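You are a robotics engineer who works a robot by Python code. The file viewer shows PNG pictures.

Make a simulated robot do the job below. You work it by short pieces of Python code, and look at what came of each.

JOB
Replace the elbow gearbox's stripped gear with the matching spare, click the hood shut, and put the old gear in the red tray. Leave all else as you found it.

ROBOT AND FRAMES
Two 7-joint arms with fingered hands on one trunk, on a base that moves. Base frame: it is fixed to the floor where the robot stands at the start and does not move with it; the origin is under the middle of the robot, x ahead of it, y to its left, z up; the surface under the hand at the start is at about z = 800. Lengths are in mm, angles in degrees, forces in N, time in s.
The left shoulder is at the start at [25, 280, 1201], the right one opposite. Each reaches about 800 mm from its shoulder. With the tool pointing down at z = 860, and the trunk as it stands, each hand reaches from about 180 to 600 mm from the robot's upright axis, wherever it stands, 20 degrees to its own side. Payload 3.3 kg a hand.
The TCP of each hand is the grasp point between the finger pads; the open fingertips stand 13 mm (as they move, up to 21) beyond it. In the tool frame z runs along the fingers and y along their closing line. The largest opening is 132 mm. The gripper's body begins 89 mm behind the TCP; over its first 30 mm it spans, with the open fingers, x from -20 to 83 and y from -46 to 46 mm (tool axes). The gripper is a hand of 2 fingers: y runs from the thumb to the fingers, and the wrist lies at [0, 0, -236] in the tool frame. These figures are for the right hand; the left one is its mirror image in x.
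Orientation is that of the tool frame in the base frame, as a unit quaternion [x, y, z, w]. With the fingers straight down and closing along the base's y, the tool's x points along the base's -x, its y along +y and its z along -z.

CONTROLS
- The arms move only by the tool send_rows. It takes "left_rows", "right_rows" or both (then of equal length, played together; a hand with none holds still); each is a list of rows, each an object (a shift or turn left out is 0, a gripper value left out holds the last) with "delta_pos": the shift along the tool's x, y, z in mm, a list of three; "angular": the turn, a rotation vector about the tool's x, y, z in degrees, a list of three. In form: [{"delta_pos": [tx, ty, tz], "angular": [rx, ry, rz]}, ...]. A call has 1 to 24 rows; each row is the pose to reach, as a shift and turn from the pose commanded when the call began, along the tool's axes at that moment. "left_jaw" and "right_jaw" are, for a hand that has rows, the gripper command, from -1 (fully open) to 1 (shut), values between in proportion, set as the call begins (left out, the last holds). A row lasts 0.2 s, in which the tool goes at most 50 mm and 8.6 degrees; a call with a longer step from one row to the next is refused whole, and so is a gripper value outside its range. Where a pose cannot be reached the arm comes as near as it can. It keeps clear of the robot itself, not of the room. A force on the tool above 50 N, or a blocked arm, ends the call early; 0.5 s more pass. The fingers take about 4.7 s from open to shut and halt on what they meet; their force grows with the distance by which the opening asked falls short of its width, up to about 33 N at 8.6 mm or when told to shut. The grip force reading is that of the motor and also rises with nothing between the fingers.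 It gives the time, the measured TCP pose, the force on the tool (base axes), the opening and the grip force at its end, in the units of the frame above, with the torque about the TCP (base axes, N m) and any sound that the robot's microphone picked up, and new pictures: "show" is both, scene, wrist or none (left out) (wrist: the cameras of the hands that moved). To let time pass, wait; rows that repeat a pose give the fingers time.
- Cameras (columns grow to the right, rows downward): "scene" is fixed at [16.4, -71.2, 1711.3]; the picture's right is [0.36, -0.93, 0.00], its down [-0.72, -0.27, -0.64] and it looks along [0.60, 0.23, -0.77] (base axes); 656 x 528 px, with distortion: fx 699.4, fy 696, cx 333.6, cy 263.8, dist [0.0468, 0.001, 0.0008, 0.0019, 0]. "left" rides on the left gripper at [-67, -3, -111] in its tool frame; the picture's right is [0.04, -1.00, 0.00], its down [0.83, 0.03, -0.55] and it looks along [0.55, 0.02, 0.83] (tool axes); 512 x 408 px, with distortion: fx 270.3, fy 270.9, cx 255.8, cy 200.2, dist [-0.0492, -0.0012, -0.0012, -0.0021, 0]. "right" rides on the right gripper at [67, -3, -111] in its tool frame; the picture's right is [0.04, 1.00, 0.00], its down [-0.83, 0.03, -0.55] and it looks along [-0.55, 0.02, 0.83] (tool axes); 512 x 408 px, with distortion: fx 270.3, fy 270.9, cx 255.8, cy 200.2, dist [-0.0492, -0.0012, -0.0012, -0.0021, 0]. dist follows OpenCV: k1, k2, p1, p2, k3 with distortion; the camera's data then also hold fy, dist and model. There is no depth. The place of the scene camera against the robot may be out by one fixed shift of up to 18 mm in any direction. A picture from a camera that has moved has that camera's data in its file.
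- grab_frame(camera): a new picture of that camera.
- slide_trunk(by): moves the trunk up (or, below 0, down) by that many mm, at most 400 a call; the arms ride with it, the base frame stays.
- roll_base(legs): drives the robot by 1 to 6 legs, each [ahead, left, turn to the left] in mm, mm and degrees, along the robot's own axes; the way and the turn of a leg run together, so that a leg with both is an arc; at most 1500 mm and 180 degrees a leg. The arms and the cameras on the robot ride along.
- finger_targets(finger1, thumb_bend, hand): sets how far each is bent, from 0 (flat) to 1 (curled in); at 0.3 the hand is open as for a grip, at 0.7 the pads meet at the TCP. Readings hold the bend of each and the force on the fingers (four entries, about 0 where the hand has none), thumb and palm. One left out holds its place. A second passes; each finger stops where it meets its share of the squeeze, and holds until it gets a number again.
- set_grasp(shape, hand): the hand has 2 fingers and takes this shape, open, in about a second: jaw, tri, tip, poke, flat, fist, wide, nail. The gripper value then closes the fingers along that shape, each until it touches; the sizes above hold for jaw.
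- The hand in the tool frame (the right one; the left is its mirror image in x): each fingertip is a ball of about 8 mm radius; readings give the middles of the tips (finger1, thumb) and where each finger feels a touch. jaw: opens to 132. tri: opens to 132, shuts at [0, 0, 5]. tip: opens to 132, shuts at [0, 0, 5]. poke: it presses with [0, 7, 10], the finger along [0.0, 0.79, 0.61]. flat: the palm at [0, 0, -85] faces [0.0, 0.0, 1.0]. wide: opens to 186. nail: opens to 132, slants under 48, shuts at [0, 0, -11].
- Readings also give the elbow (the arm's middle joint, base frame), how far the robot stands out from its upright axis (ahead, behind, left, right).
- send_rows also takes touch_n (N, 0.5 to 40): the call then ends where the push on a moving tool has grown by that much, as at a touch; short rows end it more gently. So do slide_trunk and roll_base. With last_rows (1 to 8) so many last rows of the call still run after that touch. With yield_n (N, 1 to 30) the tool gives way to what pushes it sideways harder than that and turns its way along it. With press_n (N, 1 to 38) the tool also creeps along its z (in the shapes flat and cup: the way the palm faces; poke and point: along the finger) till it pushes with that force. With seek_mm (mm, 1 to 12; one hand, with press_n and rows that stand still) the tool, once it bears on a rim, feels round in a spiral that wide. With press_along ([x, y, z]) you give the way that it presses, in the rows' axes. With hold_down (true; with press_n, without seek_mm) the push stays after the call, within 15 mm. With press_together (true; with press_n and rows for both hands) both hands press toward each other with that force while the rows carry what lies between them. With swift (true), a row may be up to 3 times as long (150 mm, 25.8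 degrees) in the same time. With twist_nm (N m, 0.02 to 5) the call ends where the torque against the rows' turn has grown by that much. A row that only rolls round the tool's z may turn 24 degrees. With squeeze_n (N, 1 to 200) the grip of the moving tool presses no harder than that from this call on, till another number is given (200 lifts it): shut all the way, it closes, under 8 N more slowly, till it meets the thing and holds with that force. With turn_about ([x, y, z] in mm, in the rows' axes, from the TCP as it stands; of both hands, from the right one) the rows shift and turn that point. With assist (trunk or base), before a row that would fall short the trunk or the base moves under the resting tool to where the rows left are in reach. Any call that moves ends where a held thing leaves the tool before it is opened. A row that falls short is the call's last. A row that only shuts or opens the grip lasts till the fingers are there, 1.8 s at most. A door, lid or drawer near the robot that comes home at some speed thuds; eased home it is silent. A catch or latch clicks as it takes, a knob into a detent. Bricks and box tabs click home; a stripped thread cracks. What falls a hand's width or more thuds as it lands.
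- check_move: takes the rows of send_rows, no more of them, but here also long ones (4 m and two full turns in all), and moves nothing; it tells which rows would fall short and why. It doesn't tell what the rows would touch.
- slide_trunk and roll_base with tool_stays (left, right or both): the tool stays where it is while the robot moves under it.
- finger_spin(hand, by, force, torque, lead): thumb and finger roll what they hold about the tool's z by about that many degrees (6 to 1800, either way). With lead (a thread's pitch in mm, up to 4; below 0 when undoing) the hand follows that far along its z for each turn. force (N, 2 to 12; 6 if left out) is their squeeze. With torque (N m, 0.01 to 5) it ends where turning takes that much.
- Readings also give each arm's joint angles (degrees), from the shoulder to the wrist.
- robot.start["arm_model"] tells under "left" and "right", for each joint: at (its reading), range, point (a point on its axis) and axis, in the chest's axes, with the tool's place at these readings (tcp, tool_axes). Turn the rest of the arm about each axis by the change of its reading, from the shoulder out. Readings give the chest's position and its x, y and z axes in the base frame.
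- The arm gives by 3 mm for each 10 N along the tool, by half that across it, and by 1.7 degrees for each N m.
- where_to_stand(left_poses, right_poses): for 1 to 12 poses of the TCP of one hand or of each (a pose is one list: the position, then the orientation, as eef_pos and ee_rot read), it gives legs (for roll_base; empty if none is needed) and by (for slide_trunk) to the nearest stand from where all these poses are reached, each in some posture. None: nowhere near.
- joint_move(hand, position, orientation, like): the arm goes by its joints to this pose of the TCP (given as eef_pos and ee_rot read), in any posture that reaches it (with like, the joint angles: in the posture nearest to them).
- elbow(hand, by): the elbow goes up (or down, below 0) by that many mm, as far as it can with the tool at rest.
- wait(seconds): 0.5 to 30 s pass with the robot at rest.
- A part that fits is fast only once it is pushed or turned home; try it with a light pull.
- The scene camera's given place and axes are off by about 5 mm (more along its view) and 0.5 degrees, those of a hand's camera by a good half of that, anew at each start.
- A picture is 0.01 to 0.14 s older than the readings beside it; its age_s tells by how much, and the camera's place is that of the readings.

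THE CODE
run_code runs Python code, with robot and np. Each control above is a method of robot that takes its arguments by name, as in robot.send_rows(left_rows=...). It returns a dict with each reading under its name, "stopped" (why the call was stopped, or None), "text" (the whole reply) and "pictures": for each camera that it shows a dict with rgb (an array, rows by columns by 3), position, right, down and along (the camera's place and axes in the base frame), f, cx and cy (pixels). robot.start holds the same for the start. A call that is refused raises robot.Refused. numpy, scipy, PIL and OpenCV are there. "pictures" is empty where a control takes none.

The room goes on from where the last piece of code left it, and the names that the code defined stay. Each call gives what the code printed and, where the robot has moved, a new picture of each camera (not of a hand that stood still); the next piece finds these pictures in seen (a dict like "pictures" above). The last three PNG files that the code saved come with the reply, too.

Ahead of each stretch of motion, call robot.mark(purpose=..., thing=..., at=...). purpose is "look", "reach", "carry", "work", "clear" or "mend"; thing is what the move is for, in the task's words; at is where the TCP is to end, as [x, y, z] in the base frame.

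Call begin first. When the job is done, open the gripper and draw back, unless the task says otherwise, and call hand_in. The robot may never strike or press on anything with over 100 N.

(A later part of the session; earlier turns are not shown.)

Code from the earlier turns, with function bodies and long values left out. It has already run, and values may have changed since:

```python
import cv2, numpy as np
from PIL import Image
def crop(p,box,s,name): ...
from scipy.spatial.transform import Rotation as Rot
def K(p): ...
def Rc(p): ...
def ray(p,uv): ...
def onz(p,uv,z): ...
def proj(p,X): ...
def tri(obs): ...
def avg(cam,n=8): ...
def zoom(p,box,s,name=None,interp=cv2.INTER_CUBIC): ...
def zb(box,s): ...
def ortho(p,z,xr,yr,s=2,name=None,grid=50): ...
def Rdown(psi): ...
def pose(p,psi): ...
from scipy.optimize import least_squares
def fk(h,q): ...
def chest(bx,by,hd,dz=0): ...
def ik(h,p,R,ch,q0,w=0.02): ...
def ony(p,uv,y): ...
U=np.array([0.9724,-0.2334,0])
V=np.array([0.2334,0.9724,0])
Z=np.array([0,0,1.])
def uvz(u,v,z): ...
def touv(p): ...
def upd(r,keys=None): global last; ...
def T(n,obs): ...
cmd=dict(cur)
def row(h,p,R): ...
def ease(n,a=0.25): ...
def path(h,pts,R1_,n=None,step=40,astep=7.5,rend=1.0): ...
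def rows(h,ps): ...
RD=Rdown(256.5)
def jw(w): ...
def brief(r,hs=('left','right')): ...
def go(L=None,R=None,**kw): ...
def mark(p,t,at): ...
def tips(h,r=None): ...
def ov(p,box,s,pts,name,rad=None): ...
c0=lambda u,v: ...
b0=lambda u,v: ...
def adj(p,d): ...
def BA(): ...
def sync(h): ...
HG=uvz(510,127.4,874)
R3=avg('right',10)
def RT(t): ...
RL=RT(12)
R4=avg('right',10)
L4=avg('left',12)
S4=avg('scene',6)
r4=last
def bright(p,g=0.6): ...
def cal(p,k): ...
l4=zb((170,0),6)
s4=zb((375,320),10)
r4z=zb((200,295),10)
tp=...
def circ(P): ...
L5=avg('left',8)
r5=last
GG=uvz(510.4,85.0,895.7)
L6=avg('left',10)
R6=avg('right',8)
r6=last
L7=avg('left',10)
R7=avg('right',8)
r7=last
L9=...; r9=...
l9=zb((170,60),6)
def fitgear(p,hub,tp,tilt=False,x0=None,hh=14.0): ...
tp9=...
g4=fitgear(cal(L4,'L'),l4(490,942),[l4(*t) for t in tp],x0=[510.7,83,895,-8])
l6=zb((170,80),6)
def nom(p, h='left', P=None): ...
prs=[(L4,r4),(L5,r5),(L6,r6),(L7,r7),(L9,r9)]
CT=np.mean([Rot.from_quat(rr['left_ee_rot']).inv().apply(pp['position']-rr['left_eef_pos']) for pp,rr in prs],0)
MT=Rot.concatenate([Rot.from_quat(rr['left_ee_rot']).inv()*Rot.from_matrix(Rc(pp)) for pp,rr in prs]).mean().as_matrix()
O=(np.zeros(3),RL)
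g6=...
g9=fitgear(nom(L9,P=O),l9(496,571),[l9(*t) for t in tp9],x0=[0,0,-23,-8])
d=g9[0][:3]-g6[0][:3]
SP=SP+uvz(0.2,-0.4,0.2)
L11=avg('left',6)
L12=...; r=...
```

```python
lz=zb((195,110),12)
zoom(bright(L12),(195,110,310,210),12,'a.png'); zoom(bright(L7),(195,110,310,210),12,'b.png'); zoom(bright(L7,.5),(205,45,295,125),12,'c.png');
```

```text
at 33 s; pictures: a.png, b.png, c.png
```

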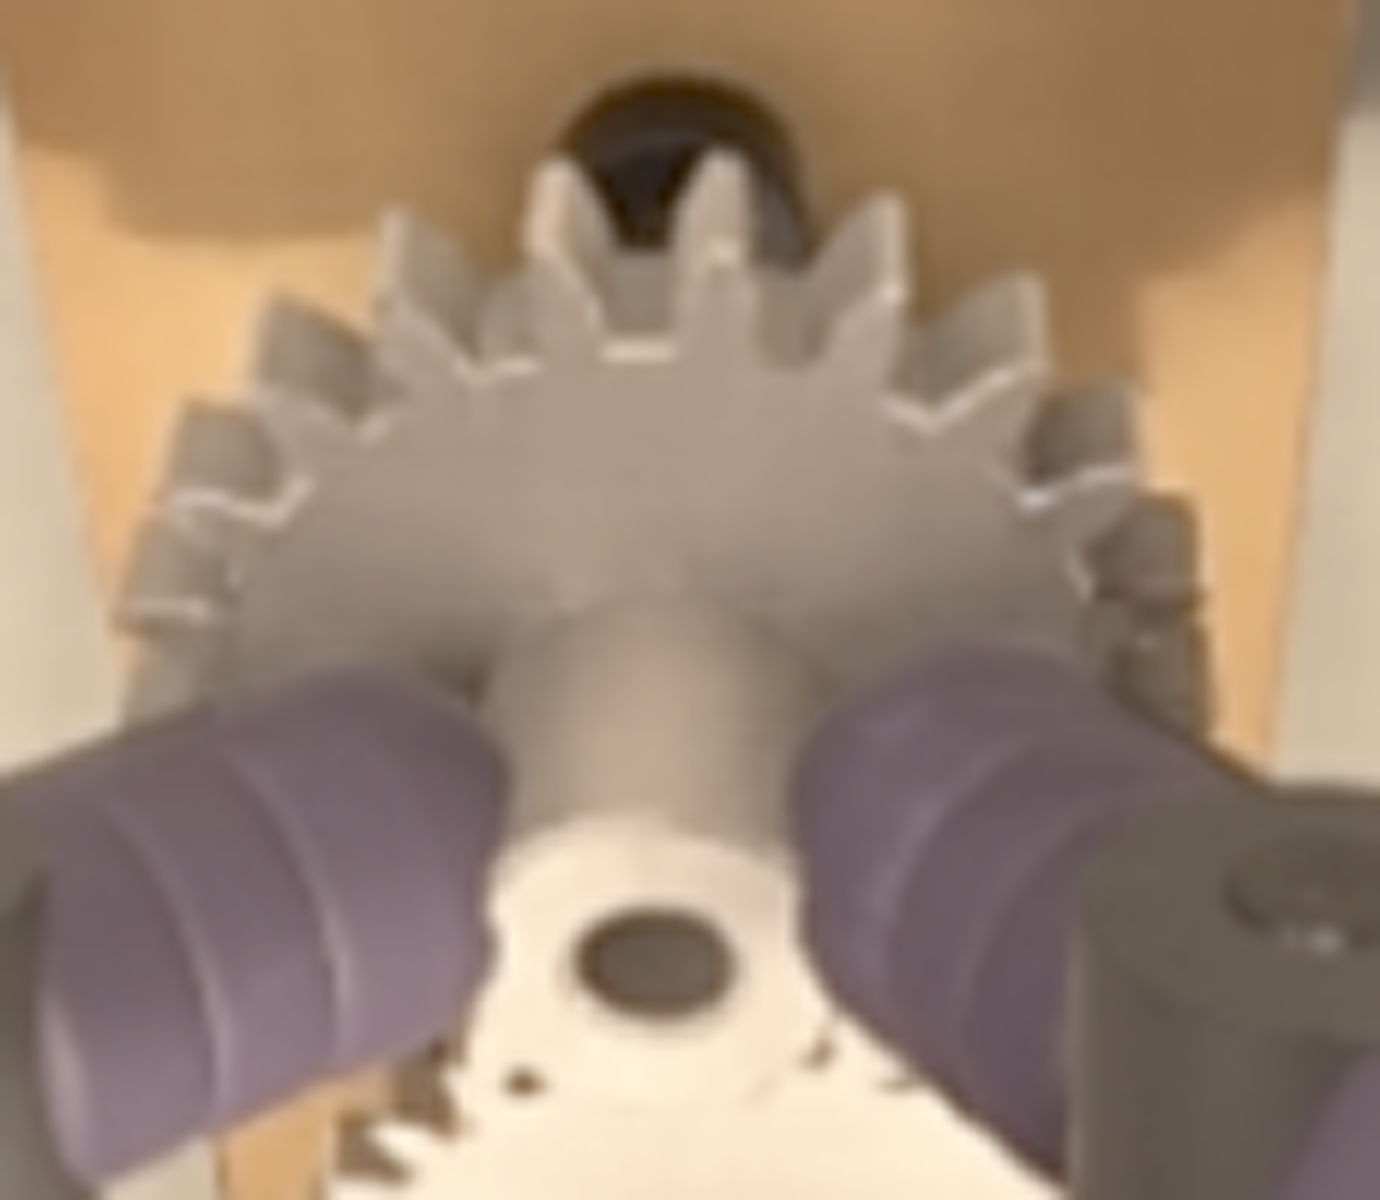

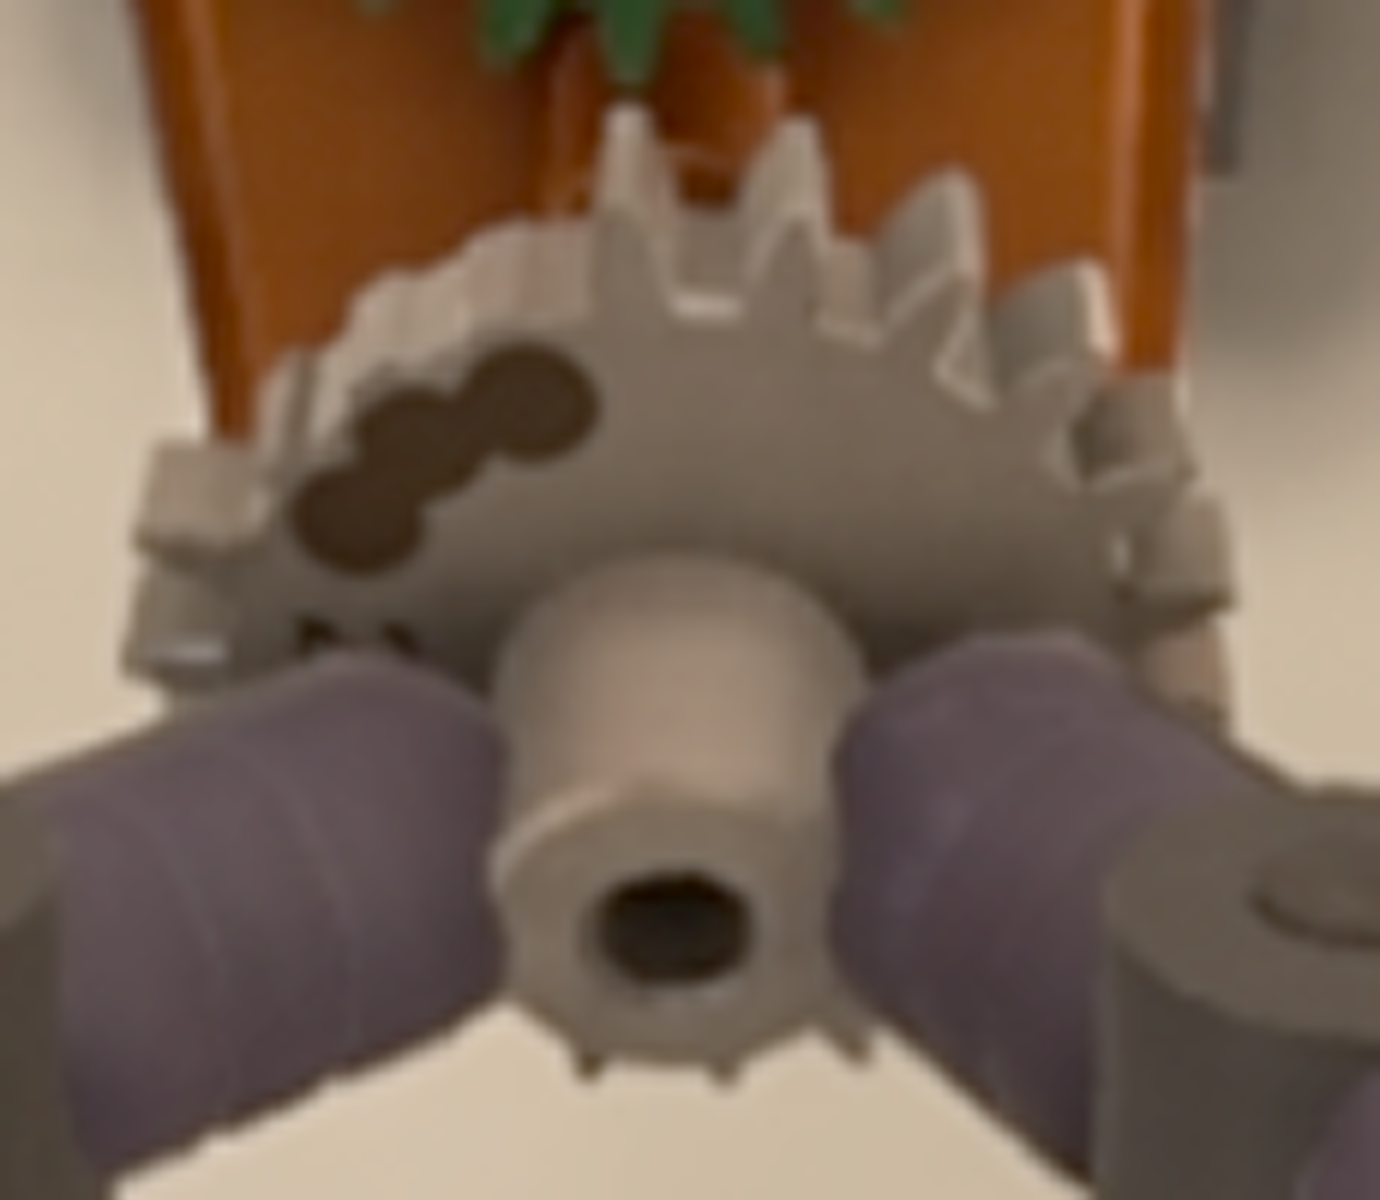

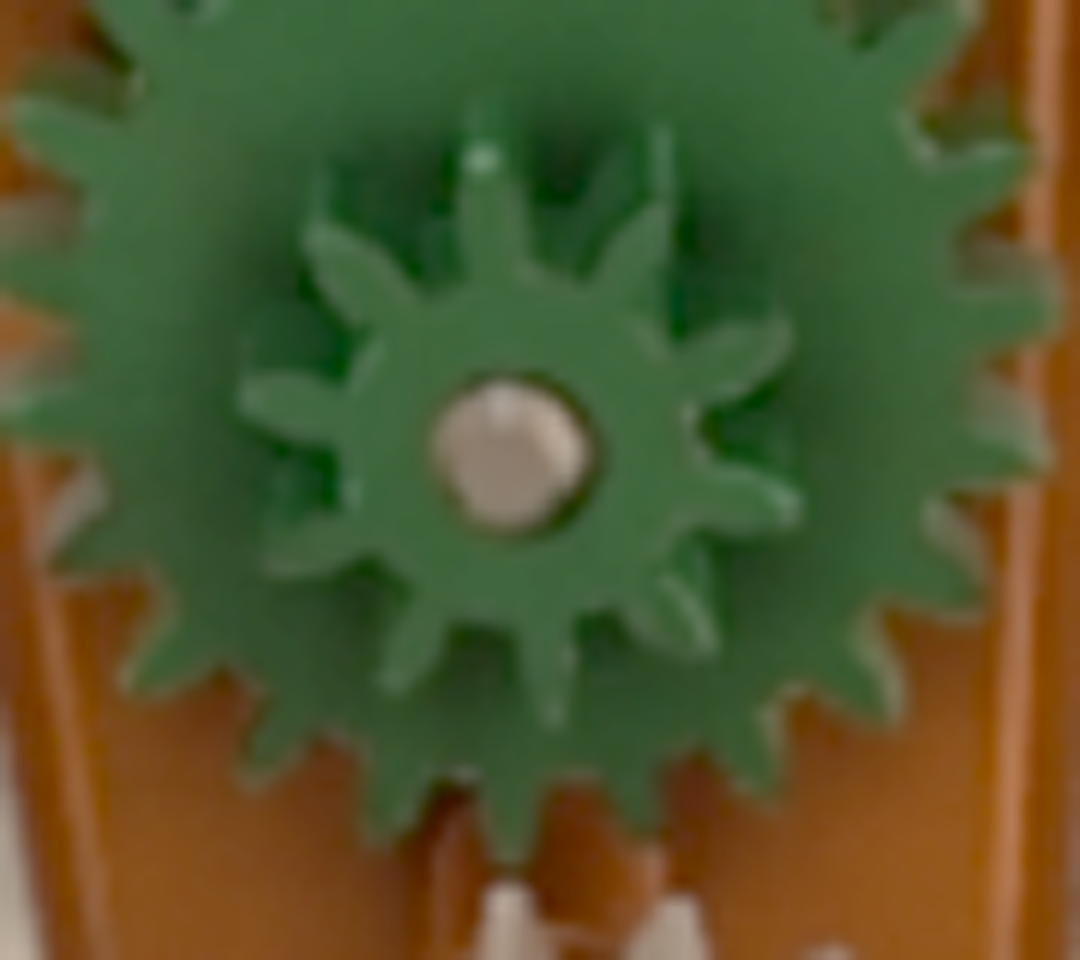

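```python
def fitgear2(p,hub,top,bot,x0,tilt=True,th=6.0):
    top=np.array(top);bot=np.array(bot)
    def model(x):
        Rg=Rot.from_rotvec(np.radians(U*x[4]+V*x[5])) if tilt else Rot.identity()
        c_=uvz(*x[:3]); an=np.radians(90+x[3]+np.arange(22)*360/22); ring=24*(np.outer(np.cos(an),U)+np.outer(np.sin(an),V))
        return c_,c_+Rg.apply(ring-14*Z),c_+Rg.apply(ring-(14+x[6])*Z),c_+Rg.apply(-20*Z)
    def f(x):
        c_,A,B,_=model(x); o=[3*(proj(p,c_)[0]-hub)]
        for t_,M in((top,A),(bot,B)):
            d=t_[:,None]-proj(p,M)[None]; i=np.linalg.norm(d,axis=2).argmin(1); o.append(d[np.arange(len(t_)),i].ravel())
        return np.r_[np.concatenate(o),1e-3*x[4:6]]
    s=least_squares(f,np.r_[x0,0,0,th]); return s.x,touv(model(s.x)[3]),np.sqrt(np.mean(s.fun**2))
top12=[(113,618),(165,502),(253,392),(385,305),(546,255),(722,248),(893,288),(1037,368),(1142,476),(1200,595),(522,1092),(770,1096)]
bot12=[(140,520),(188,404),(274,298),(398,210),(555,158),(725,150),(893,195),(1032,275),(1132,385),(1192,502)]
for tl_ in (True,False):
    g12=fitgear2(nom(L12,P=O),lz(655,963),[lz(*t) for t in top12],[lz(*t) for t in bot12],[0,-2,0,-8],tl_);print(g12)
    print(' old',fitgear2(nom(L7,P=O),lz(670,932),[lz(*t) for t in [(122,660),(138,540),(622,208),(800,218),(968,275),(1103,368),(1195,480),(1236,605),(588,1085),(727,1090),(868,1066)]],[lz(*t) for t in [(160,443),(627,103),(798,117),(960,172),(1092,265),(1180,378),(1222,500)]],[0,-2,0,-13],tl_))
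pz=zb((205,45),12); p=cal(L7,'L')
Pp=np.array([touv(onz(p,pz(*t),881)) for t in [(483,155),(665,205),(790,340),(800,510),(712,655),(553,728),(388,695),(265,570),(238,398),(312,230)]]); cc,rr=circ(Pp)
an=np.degrees(np.arctan2(Pp[:,1]-cc[1],Pp[:,0]-cc[0])); ph=np.degrees(np.angle(np.mean(np.exp(1j*np.radians(an+90)*10))))/10
print(cc,rr,ph,'wanted gear phase',-8.18-ph*10/22)
# green shaft as seen at the moment of gripping the old gear
print(touv(onz(nom(L6,P=(GG,RL)),l6(475,172),882)), touv(onz(nom(L7,P=(GG+28*Z,RL)),pz(508,462),882)))
yaw=-8.18-ph*10/22-g12[0][3]
RI=Rot.from_rotvec(Z*np.radians(yaw))*RL
SH=touv(GG)+g6[0][:3]; print('shaft',SH,'yaw',yaw)
GI=uvz(*(SH-g12[0][:3])); print(touv(GI))
```

```text
(array([-1.1 , -3.78, -0.12, -7.16,  0.69, -2.2 ,  7.05]), array([ -0.33,  -3.54, -20.1 ]), np.float64(0.5300305546650178))
 old (array([ -0.4 ,  -1.56,   0.56, -13.53,   0.79,  -1.47,   7.5 ]), array([  0.11,  -1.28, -19.44]), np.float64(0.2882336613710706))
(array([-0.81, -3.87, -0.27, -8.33,  0.  ,  0.  ,  7.25]), array([ -0.81,  -3.87, -20.27]), np.float64(0.7344375571630009))
 old (array([ -0.17,  -1.5 ,   0.54, -14.21,  -0.  ,   0.  ,   7.58]), array([ -0.17,  -1.5 , -19.46]), np.float64(0.5139588733803546))
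[510.87 116.69] 12.233736598568589 3.922089282193055 wanted gear phase -9.962767855542298
[510.84 116.33 882.  ] [509.53 115.9  882.  ]
shaft [510.72  83.34 895.3 ] yaw -1.630555541208091
[511.55  87.21 895.57]
at 33 s; pictures: none, as the robot has not moved
```

```python
GI=uvz(511.0,87.0,895.6)
pl=path('left',[uvz(595,370,905),uvz(540,200,938),uvz(514,105,930),GI+Z*20],RI,n=13)
ck=robot.check_move(left_rows=rows('left',pl+[(GI,RI)]))['text']; print(ck)
if ck.startswith('every'):
    mark('carry','matching spare gear',GI)
    r=go(L=pl)
    L13=avg('left',10); R13=avg('right',10); r13=last
    Image.fromarray(np.hstack([zoom(bright(L13),(195,50,310,220),6),zoom(bright(L7),(195,50,310,220),6)])).save('a.png')
    Image.fromarray(np.hstack([zoom(bright(R13),(215,300,285,380),10),zoom(bright(R7),(215,300,285,380),10)])).save('b.png')
    zoom(bright(L13,.5),(205,50,295,130),12,'c.png');
```

```text
every row is in reach
left fingertips at the last pose, as now bent (base frame): [[505.0, -33.0, 891.0], [529.0, -39.0, 891.0]]
t 36.5 stopped: None
left uvz [510.49  87.05 914.9 ] rot [-12.03   0.13  -1.44] F [ 0.51  0.43 -0.2 ] M [-0.04, 0.03, -0.06] w 13.3 g 21.8 [18.9, 0.1, 0.1, 0.0, 18.9, 0.0] [[-0.5, 13.6, 3.9], [0.2, -12.3, 4.1]]
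   left_touch : [[1.6, 7.5, 3.5], [1.0, -7.3, 3.9]]
   right_touch : [[0.0, 28.8, 4.9], [-0.5, -29.5, 4.1]]
   left joints allow a turn about the tool's z of : [170.0, -160.0]
diff 7.761436312806373
diff 3.200833588643791
at 37 s; pictures: scene, left, a.png, b.png, c.png
```

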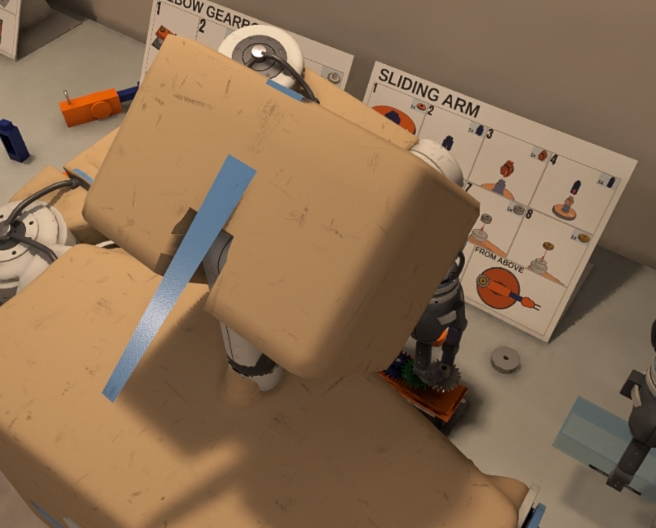

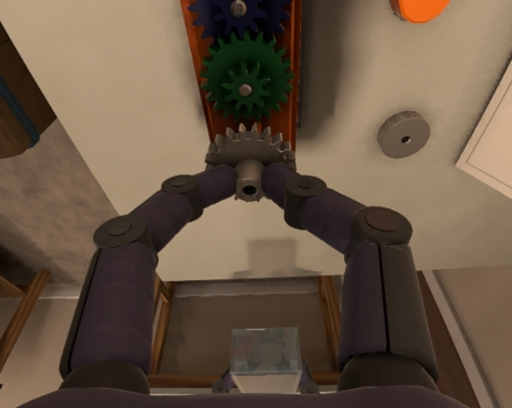

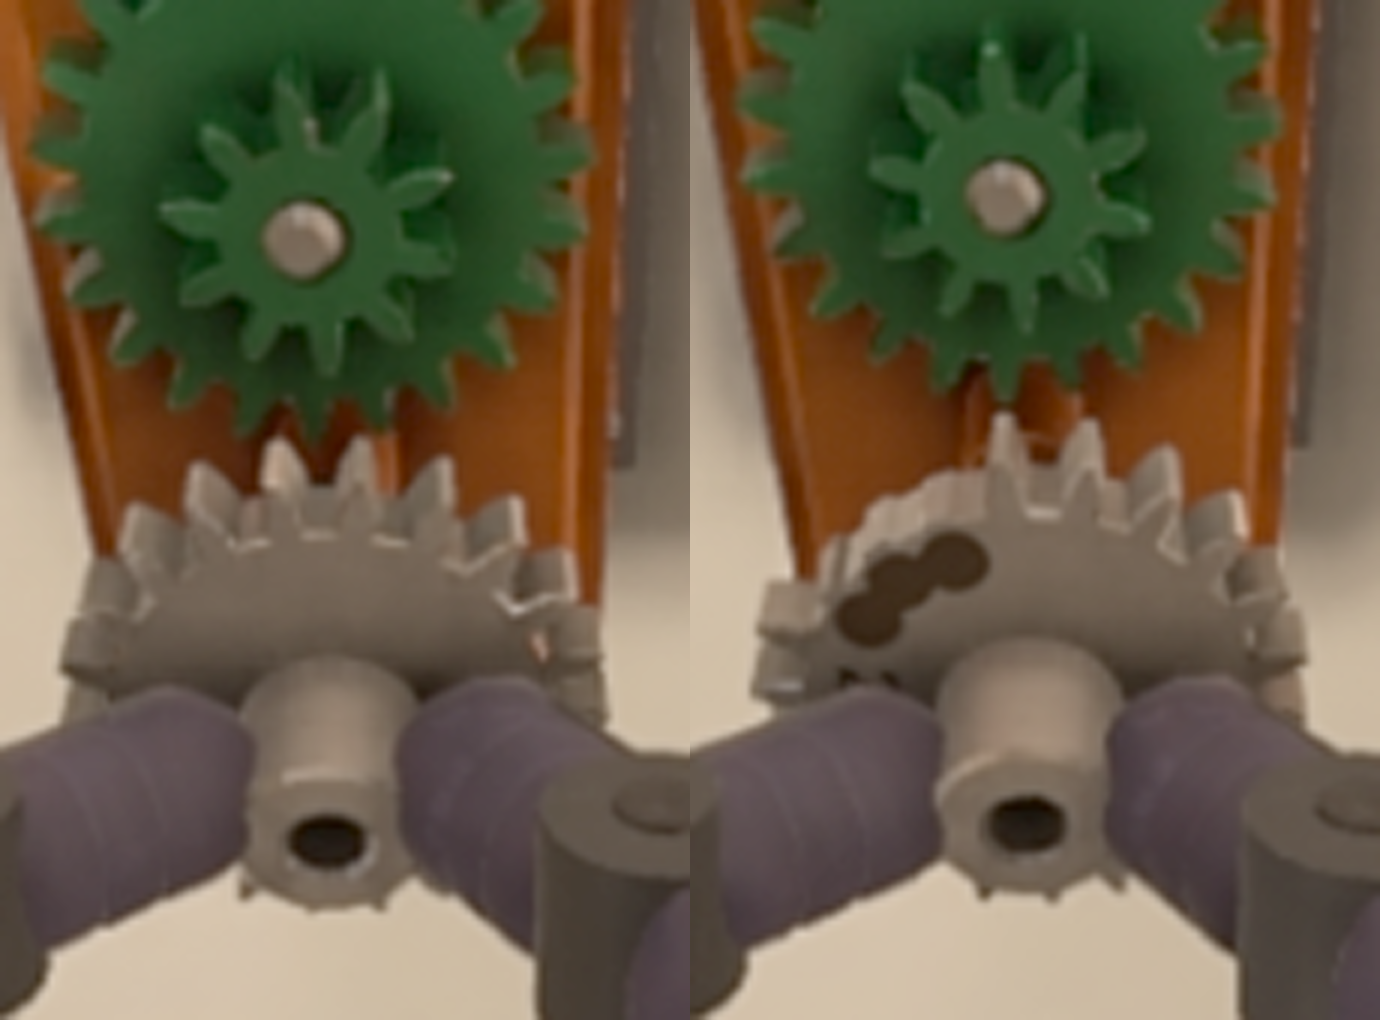

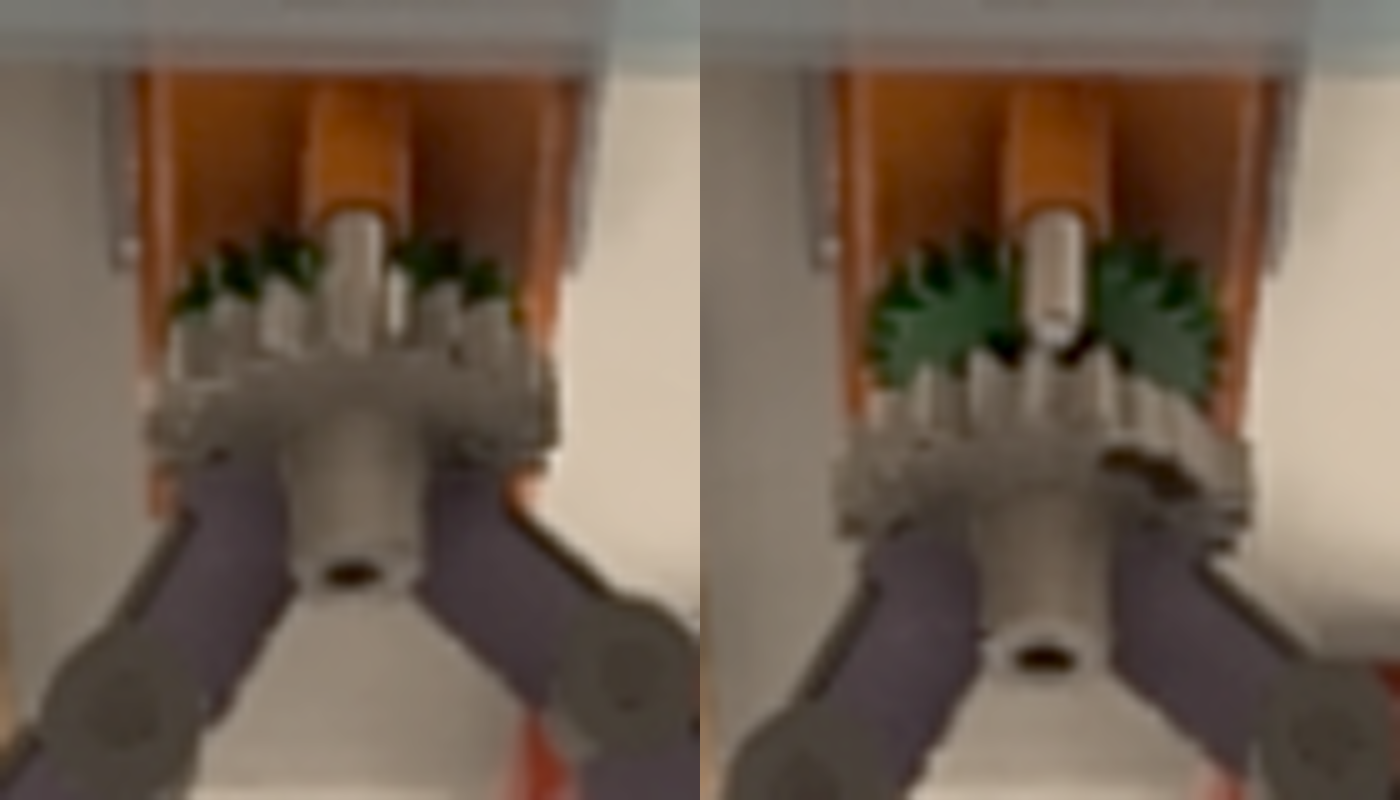

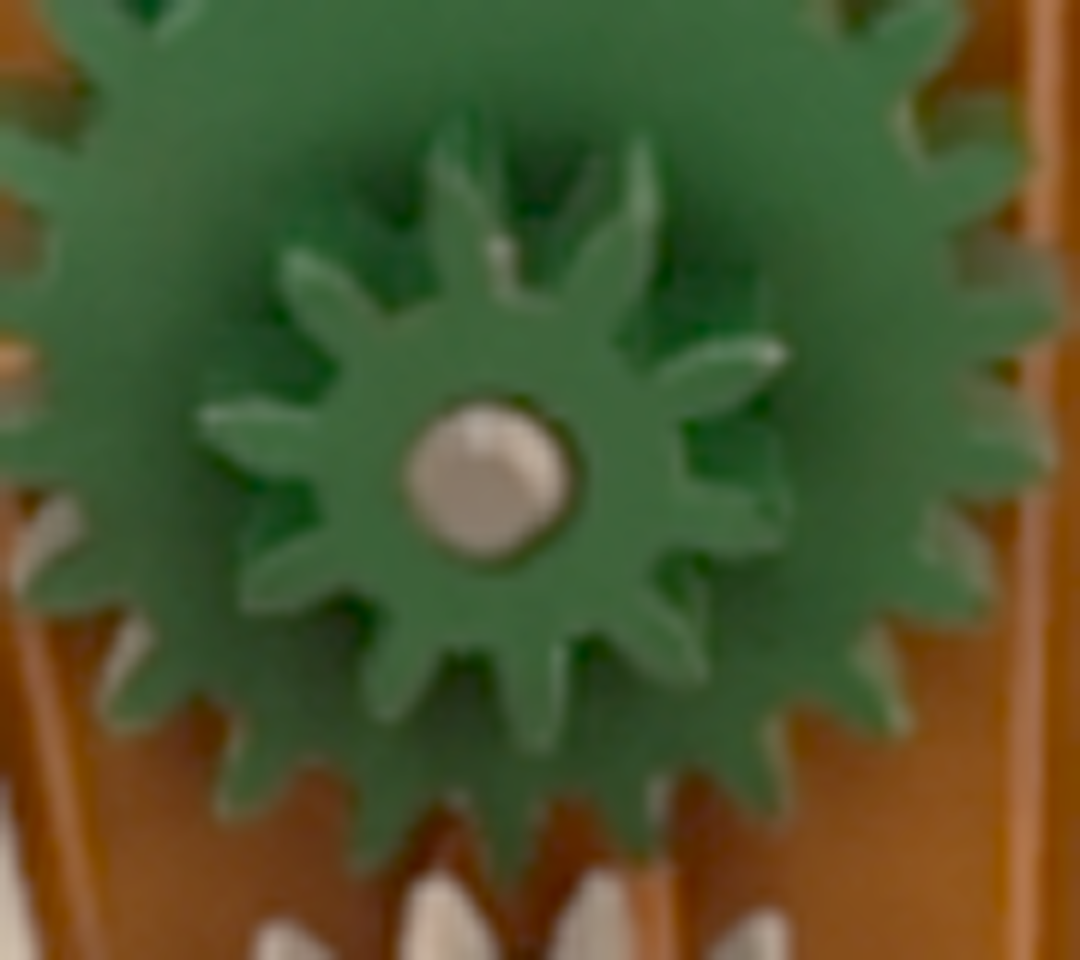

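```python
pz2=zb((205,50),12)
gs=touv(onz(nom(L13),pz2(486,488),882)); print(gs)
# reference: green shaft minus old hub, same camera, old gear at rest
for pp,g_,h_ in [(L4,l4(472,516),l4(490,942)),(L5,l6(456,166),l6(479,637))]:
    print(touv(onz(cal(pp,'L'),g_,882)-onz(cal(pp,'L'),h_,895.2)))
bore=touv(cmd['left'][0]+Rot.from_rotvec(Z*np.radians(yaw)).apply(uvz(-0.7,-3.8,-20)))
err=gs[:2]-np.array([0,32.7])-bore[:2]; print(bore,err)
if np.abs(err).max()<1.5:
    GI=GI+uvz(err[0]*.5,err[1],0)
    mark('work','matching spare gear',GI)
    r=go(L=[(GI+Z*d,RI) for d in (17,15,13,11,9,7,5,3,1.5,0,-1,-2)],touch_n=4)
    L14=avg('left',10); R14=avg('right',10)
    Image.fromarray(np.hstack([zoom(bright(L14),(195,70,310,220),6),zoom(bright(L6),(195,70,310,220),6)])).save('a.png')
    Image.fromarray(np.hstack([zoom(bright(R14),(215,300,285,380),10),zoom(bright(R6),(215,300,285,380),10)])).save('b.png')
```

```text
[510.24 117.76 882.  ]
[  0.05  33.01 -13.2 ]
[  0.02  32.83 -13.2 ]
[510.21  83.22 895.6 ] [0.03 1.83]
at 37 s; pictures: none, as the robot has not moved
```

```python
def darkc(p,uv,rad=4):
    g=p['rgb'].astype(float).mean(2); u0,v0=int(round(uv[0])),int(round(uv[1])); w=g[v0-rad:v0+rad+1,u0-rad:u0+rad+1]
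    m=np.clip(np.median(w)*0.8-w,0,None); yy,xx=np.mgrid[-rad:rad+1,-rad:rad+1]; return np.array([u0+(m*xx).sum()/m.sum(),v0+(m*yy).sum()/m.sum()])
rz=zb((215,300),10)
h4=darkc(R4,r4z(505,445)); h13=darkc(R13,rz(352,574)); h7=darkc(R7,rz(345,659)); print(h4,h13,h7,darkc(R6,h4))
def shift(a,b_,box):
    A=a['rgb'][box[1]:box[3],box[0]:box[2]].astype(np.float32).mean(2);B=b_['rgb'][box[1]:box[3],box[0]:box[2]].astype(np.float32).mean(2)
    W=np.eye(2,3,dtype=np.float32); return cv2.findTransformECC(A,B,W,cv2.MOTION_TRANSLATION)[1][:,2]
print(shift(R7,R13,(225,307,275,323)),shift(R4,R13,(165,290,195,330)))
pR=cal(R4,'R')
def onv(p,uv,v):
    d=ray(p,uv); o=p['position']; return o+d*(v-o@V)/(d@V)
H0=onv(pR,h4,83.5); print(touv(H0))
pL=nom(L13); hub_c=cmd['left'][0]+Rot.from_rotvec(Z*np.radians(yaw)).apply(uvz(-0.81,-3.87,-0.27))
Gr=H0+uvz(0.03,32.9,-13.2)
def f(x):
    q=dict(pL); q['position']=pL['position']+uvz(*x)
    return np.r_[proj(q,Gr)[0]-pz2(486,488),proj(pR,hub_c+uvz(*x))[0]-h13]
s=least_squares(f,np.zeros(3)); print(s.x,s.fun,'hub - seat',touv(hub_c+uvz(*s.x)-H0))
S13=avg('scene',6)
ims=[]
for S_,dd in ((S4,np.zeros(3)),(S13,hub_c+uvz(*s.x)-H0)):
    pS=cal(S_,'S'); c_=onz(pS,darkc(S4,s4(665,555)),895.2)+dd
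    im=zoom(bright(S_,.5),(410,345,470,410),12).copy()
    for a_ in np.radians(90-8.18-(1.7 if dd[2] else 0)+np.arange(22)*360/22):
        q=(proj(pS,c_+24*(np.cos(a_)*U+np.sin(a_)*V)-14*Z)[0]-(410,345)+.5)*12-.5; cv2.circle(im,tuple(int(v) for v in q.round()),2,(255,0,0),-1)
    ims.append(im)
Image.fromarray(np.hstack(ims)).save('a.png')
```

```text
[250.34 339.5 ] [249.58 356.98] [248.91 365.3 ] [250.4  339.82]
[-0.23  0.39] [ 0.2  -0.08]
[510.67  83.5  894.89]
[ 0.6  -1.06  0.38] [-0.2   0.02  0.45  0.03] hub - seat [ 0.03 -1.4  20.82]
diff 0.8160857815964523
at 37 s; pictures: a.png
```

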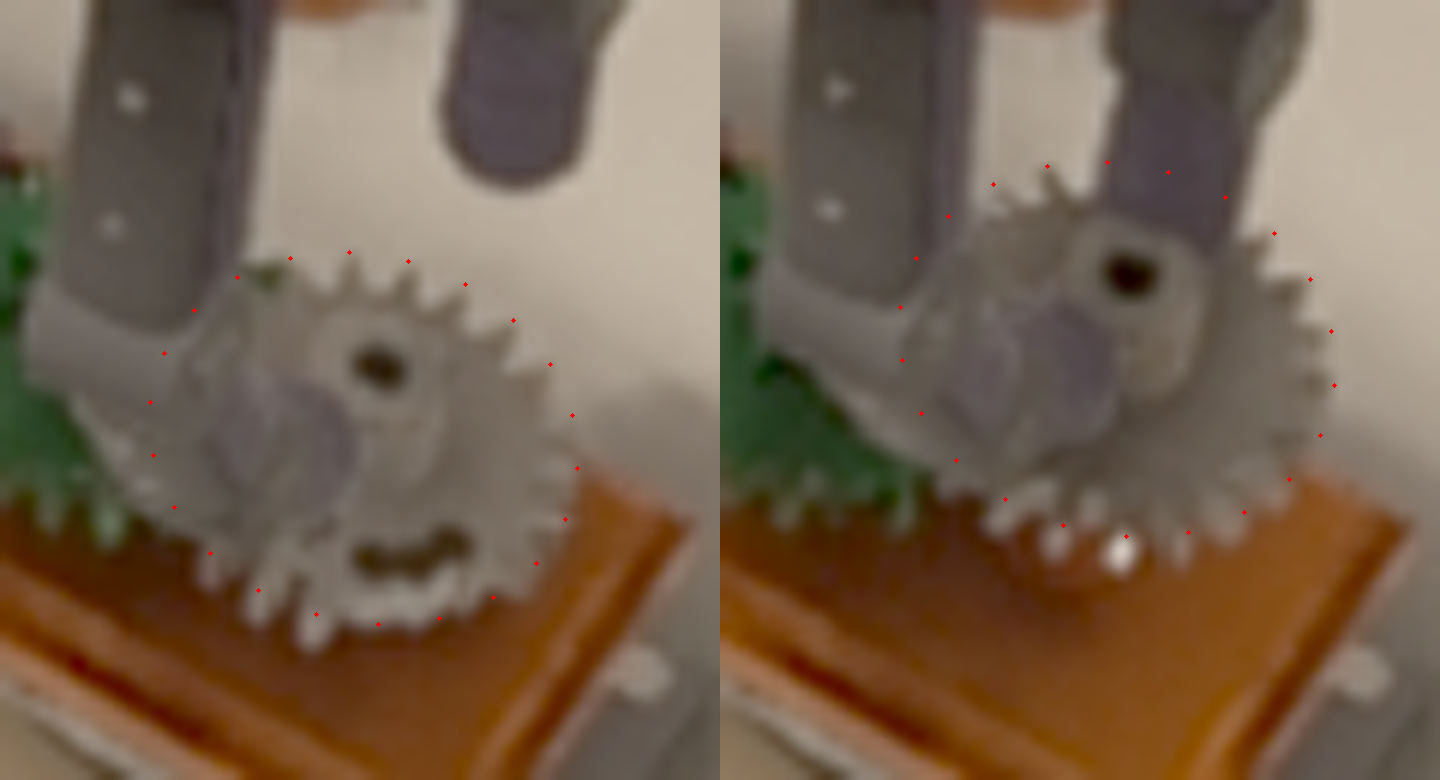

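```python
sz=zb((410,345),12); pS=cal(S4,'S')
dS=touv(onz(pS,darkc(S13,sz(411,275)),916)-onz(pS,darkc(S4,sz(380,368)),895.2)); print(dS)
dv=-(dS[1]-1.4)/2; print(dv)
if 0.3<dv<2.2:
    GI=GI+uvz(0,dv,-0.8)
    mark('work','matching spare gear',GI)
    r=go(L=[(GI+Z*d,RI) for d in (18.5,16.5,14.5,12.5,10.5,8.5,6.5,4.5,3,1.5,0,-1,-2)],touch_n=4)
    L14=avg('left',10); R14=avg('right',10)
    Image.fromarray(np.hstack([zoom(bright(L14),(195,70,310,220),6),zoom(bright(L6),(195,70,310,220),6)])).save('a.png')
    Image.fromarray(np.hstack([zoom(bright(R14),(215,300,285,380),10),zoom(bright(R6),(215,300,285,380),10)])).save('b.png')
```

```text
[ 1.  -1.  20.8]
1.1994503727943202
t 39.9 stopped: stopped in row 13 (left hand): the force on the tool changed by as much as was asked; the commanded pose now lies on the row's line, as far along as the tool got
left uvz [511.83  87.47 894.9 ] rot [-12.05   0.29  -1.53] F [-2.71  0.17  1.8 ] M [0.05, 0.02, 0.01] w 13.3 g 22.1 [20.2, 0.0, 0.0, 0.0, 18.0, 0.0] [[-0.5, 13.6, 3.9], [0.2, -12.3, 4.1]]
   left_touch : [[1.2, 9.4, 3.7], [0.8, -6.5, 3.3]]
   right_touch : [[-0.1, 28.7, 4.5], [0.7, -29.9, 4.3]]
   left joints allow a turn about the tool's z of : [160.0, -170.0]
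   stopped in row 13 (left hand) : the force on the tool changed by as much as was asked; the commanded pose now lies on the row's line, as far along as the tool got
diff 0.8050640829248366
diff 5.870883118872549
at 40 s; pictures: scene, left, a.png, b.png
```

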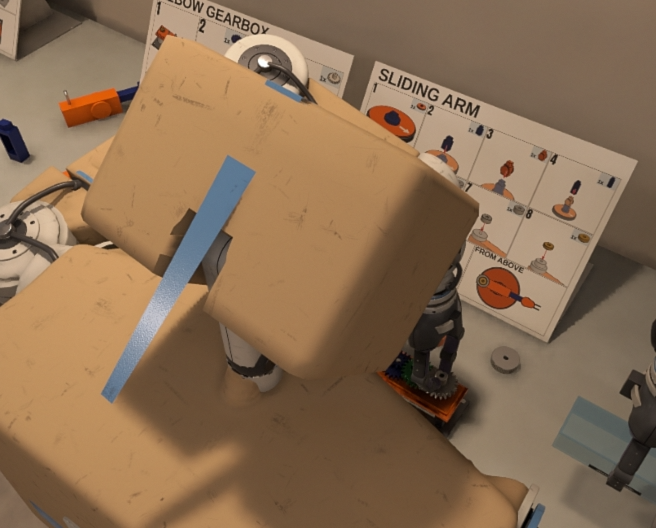

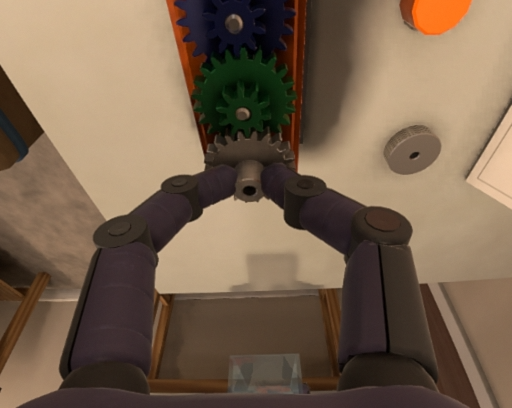

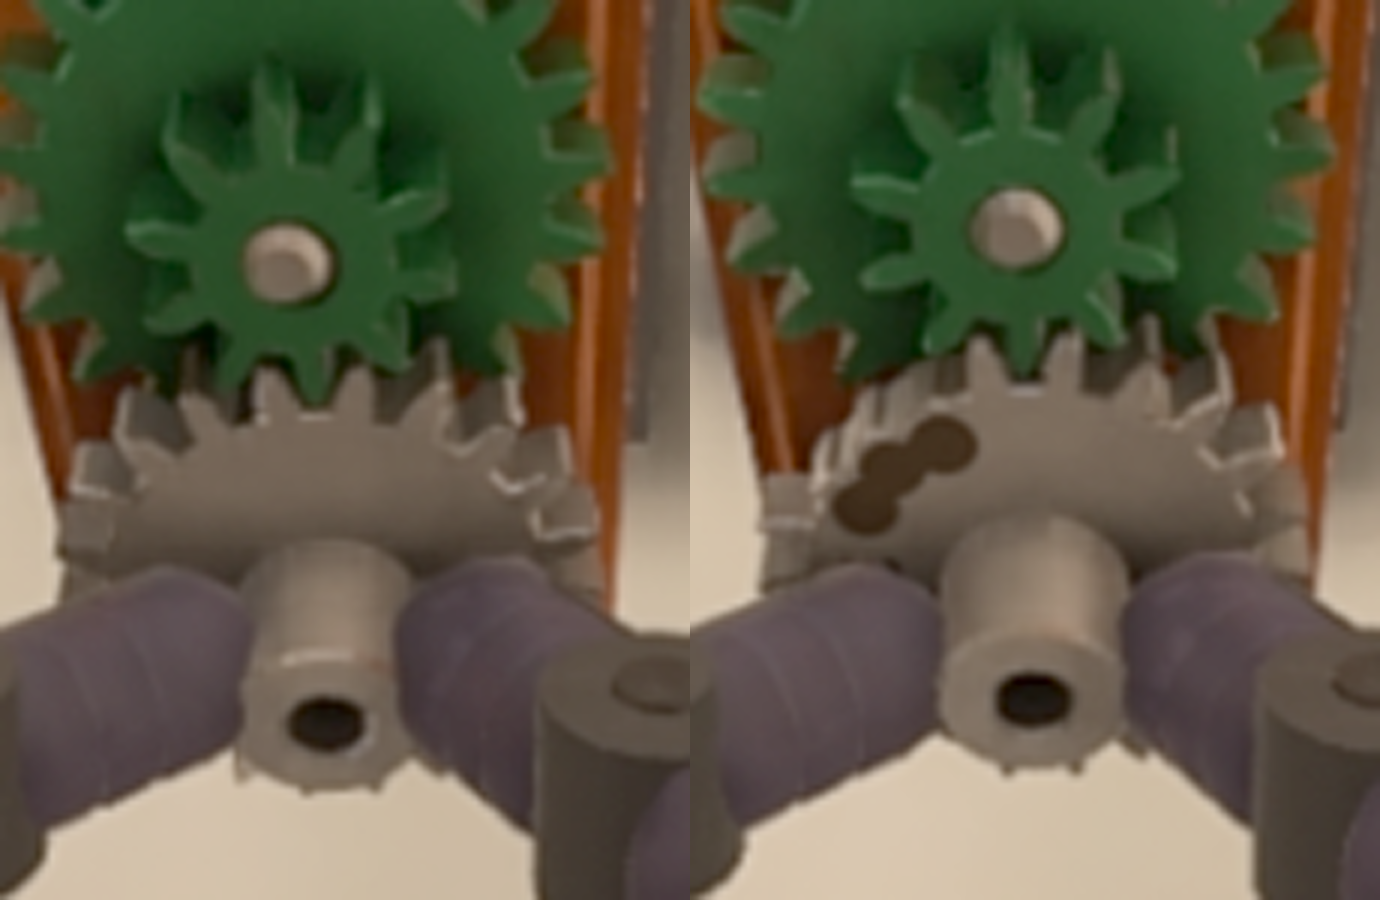

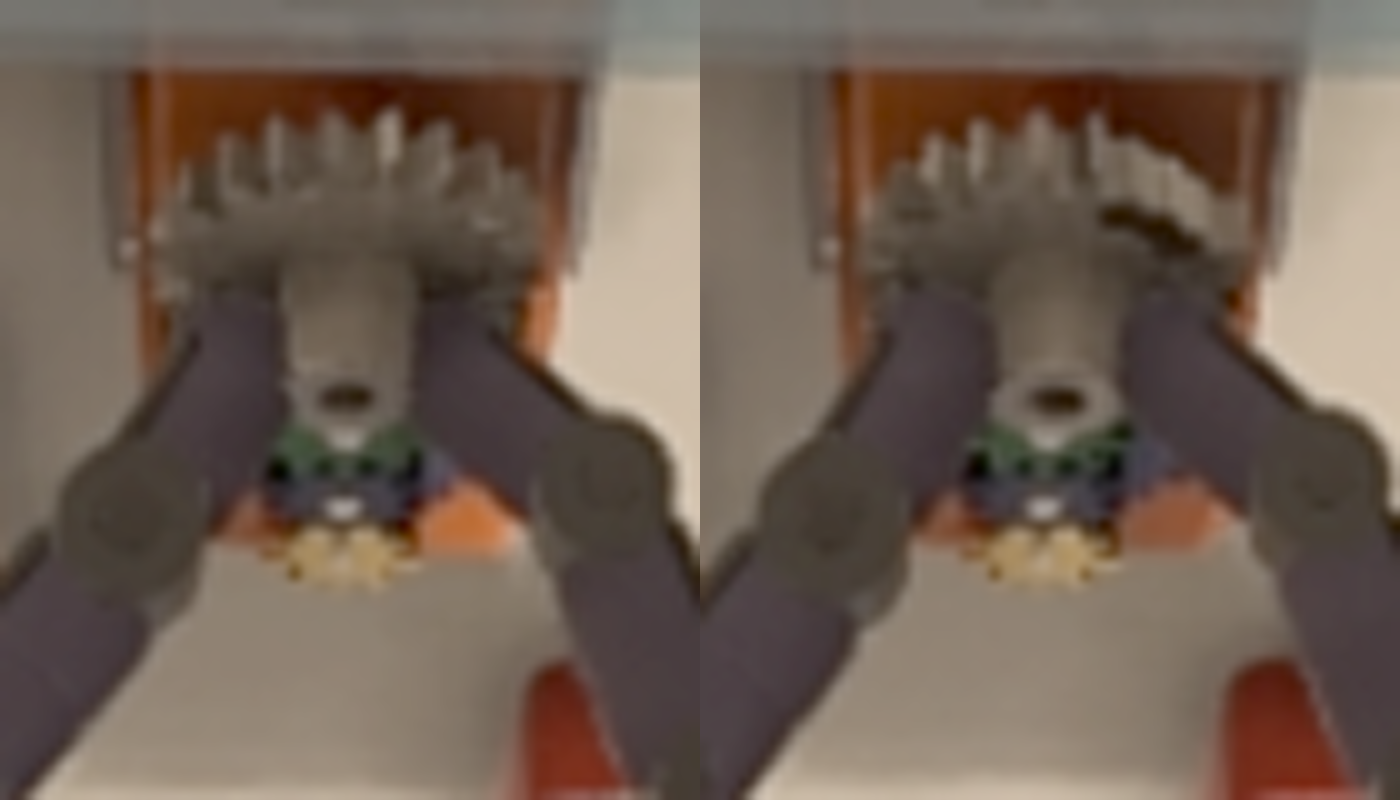

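```python
p0=cmd['left'][0]+uvz(-0.6,0,0.8); Rl=cmd['left'][1]
mark('clear','matching spare gear',p0)
r=go(L=[(p0,Rl)]*2,left_jaw=jw(30))
L15=avg('left',6); R15=avg('right',8); hh=darkc(R15,h4); print(hh,h4)
LP=uvz(510,400,965)
pl=path('left',[p0+Z*22,uvz(510,130,945),LP],RL,n=14)
pr=[cmd['right']]*3+path('right',[uvz(510,100,950),HG+Z*62],RD,n=11)
print([round(float(touv(a[0])[1]-touv(b_[0])[1])) for a,b_ in zip(pl,pr)])
ck=robot.check_move(left_rows=rows('left',pl+[pl[-1]]),right_rows=rows('right',pr+[(HG-Z*8,RD)]))['text']; print(ck)
if ck.startswith('every') and r['left_width']>24 and np.abs(hh-h4).max()<1.2:
    mark('carry',"elbow gearbox's hood",HG+Z*62)
    r=go(pl,pr,left_jaw=jw(90))
    R16=avg('right',10); L16=avg('left',10); r16=last
    Image.fromarray(np.hstack([zoom(bright(R16),(165,0,365,320),3.5),zoom(bright(R3),(165,0,365,320),3.5)])).save('a.png')
```

```text
t 40.7 stopped: None
left uvz [512.07  86.91 895.  ] rot [-12.03   0.13  -1.44] F [0.68 0.16 0.1 ] M [-0.01, -0.01, -0.01] w 27.3 g 0.0 [0.0, 0.0, 0.0, 0.1, 0.1, 0.1] [[-0.2, 20.1, 4.5], [-0.4, -21.0, 4.3]]
   right_touch : [[0.1, 29.8, 5.7], [0.5, -28.6, 4.5]]
   left joints allow a turn about the tool's z of : [160.0, -170.0]
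diff 0.8236219618055556
diff 1.6061229830473855
[249.77 339.69] [250.34 339.5 ]
[237, 238, 255, 275, 286, 286, 285, 284, 283, 282, 281, 275, 273, 273]
every row is in reach
left fingertips at the last pose, as now bent (base frame): [[568.0, 274.0, 960.0], [609.0, 265.0, 961.0]]
right fingertips at the last pose, as now bent (base frame): [[493.0, 13.0, 861.0], [560.0, -3.0, 862.0]]
t 44.8 stopped: None
left uvz [509.65 399.49 965.2 ] rot [-12.01  -0.03  -0.13] F [-1.4   0.69  0.2 ] M [0.0, -0.02, -0.02] w 88.3 g 0.0 [0.1, 0.1, 0.1, 0.0, 0.0, 0.0] [[0.2, 53.1, 4.8], [0.0, -52.7, 4.8]]
right uvz [512.38 125.86 934.9 ] rot [-0.27  0.21 -0.15] F [ 0.12 -0.07  0.2 ] M [0.04, 0.02, 0.01] w 52.0 g 33.0 [31.5, 0.1, 0.1, 0.0, 31.5, 0.1] [[0.1, 34.8, 4.9], [0.1, -34.0, 3.1]]
   right_touch : [[0.3, 29.6, 4.7], [-0.6, -28.4, 3.6]]
   left joints allow a turn about the tool's z of : [150.0, -190.0]
   right joints allow a turn about the tool's z of : [160.0, -30.0]
diff 4.037471596711601
diff 0.8168195338031046
at 45 s; pictures: scene, right, left, a.png
```

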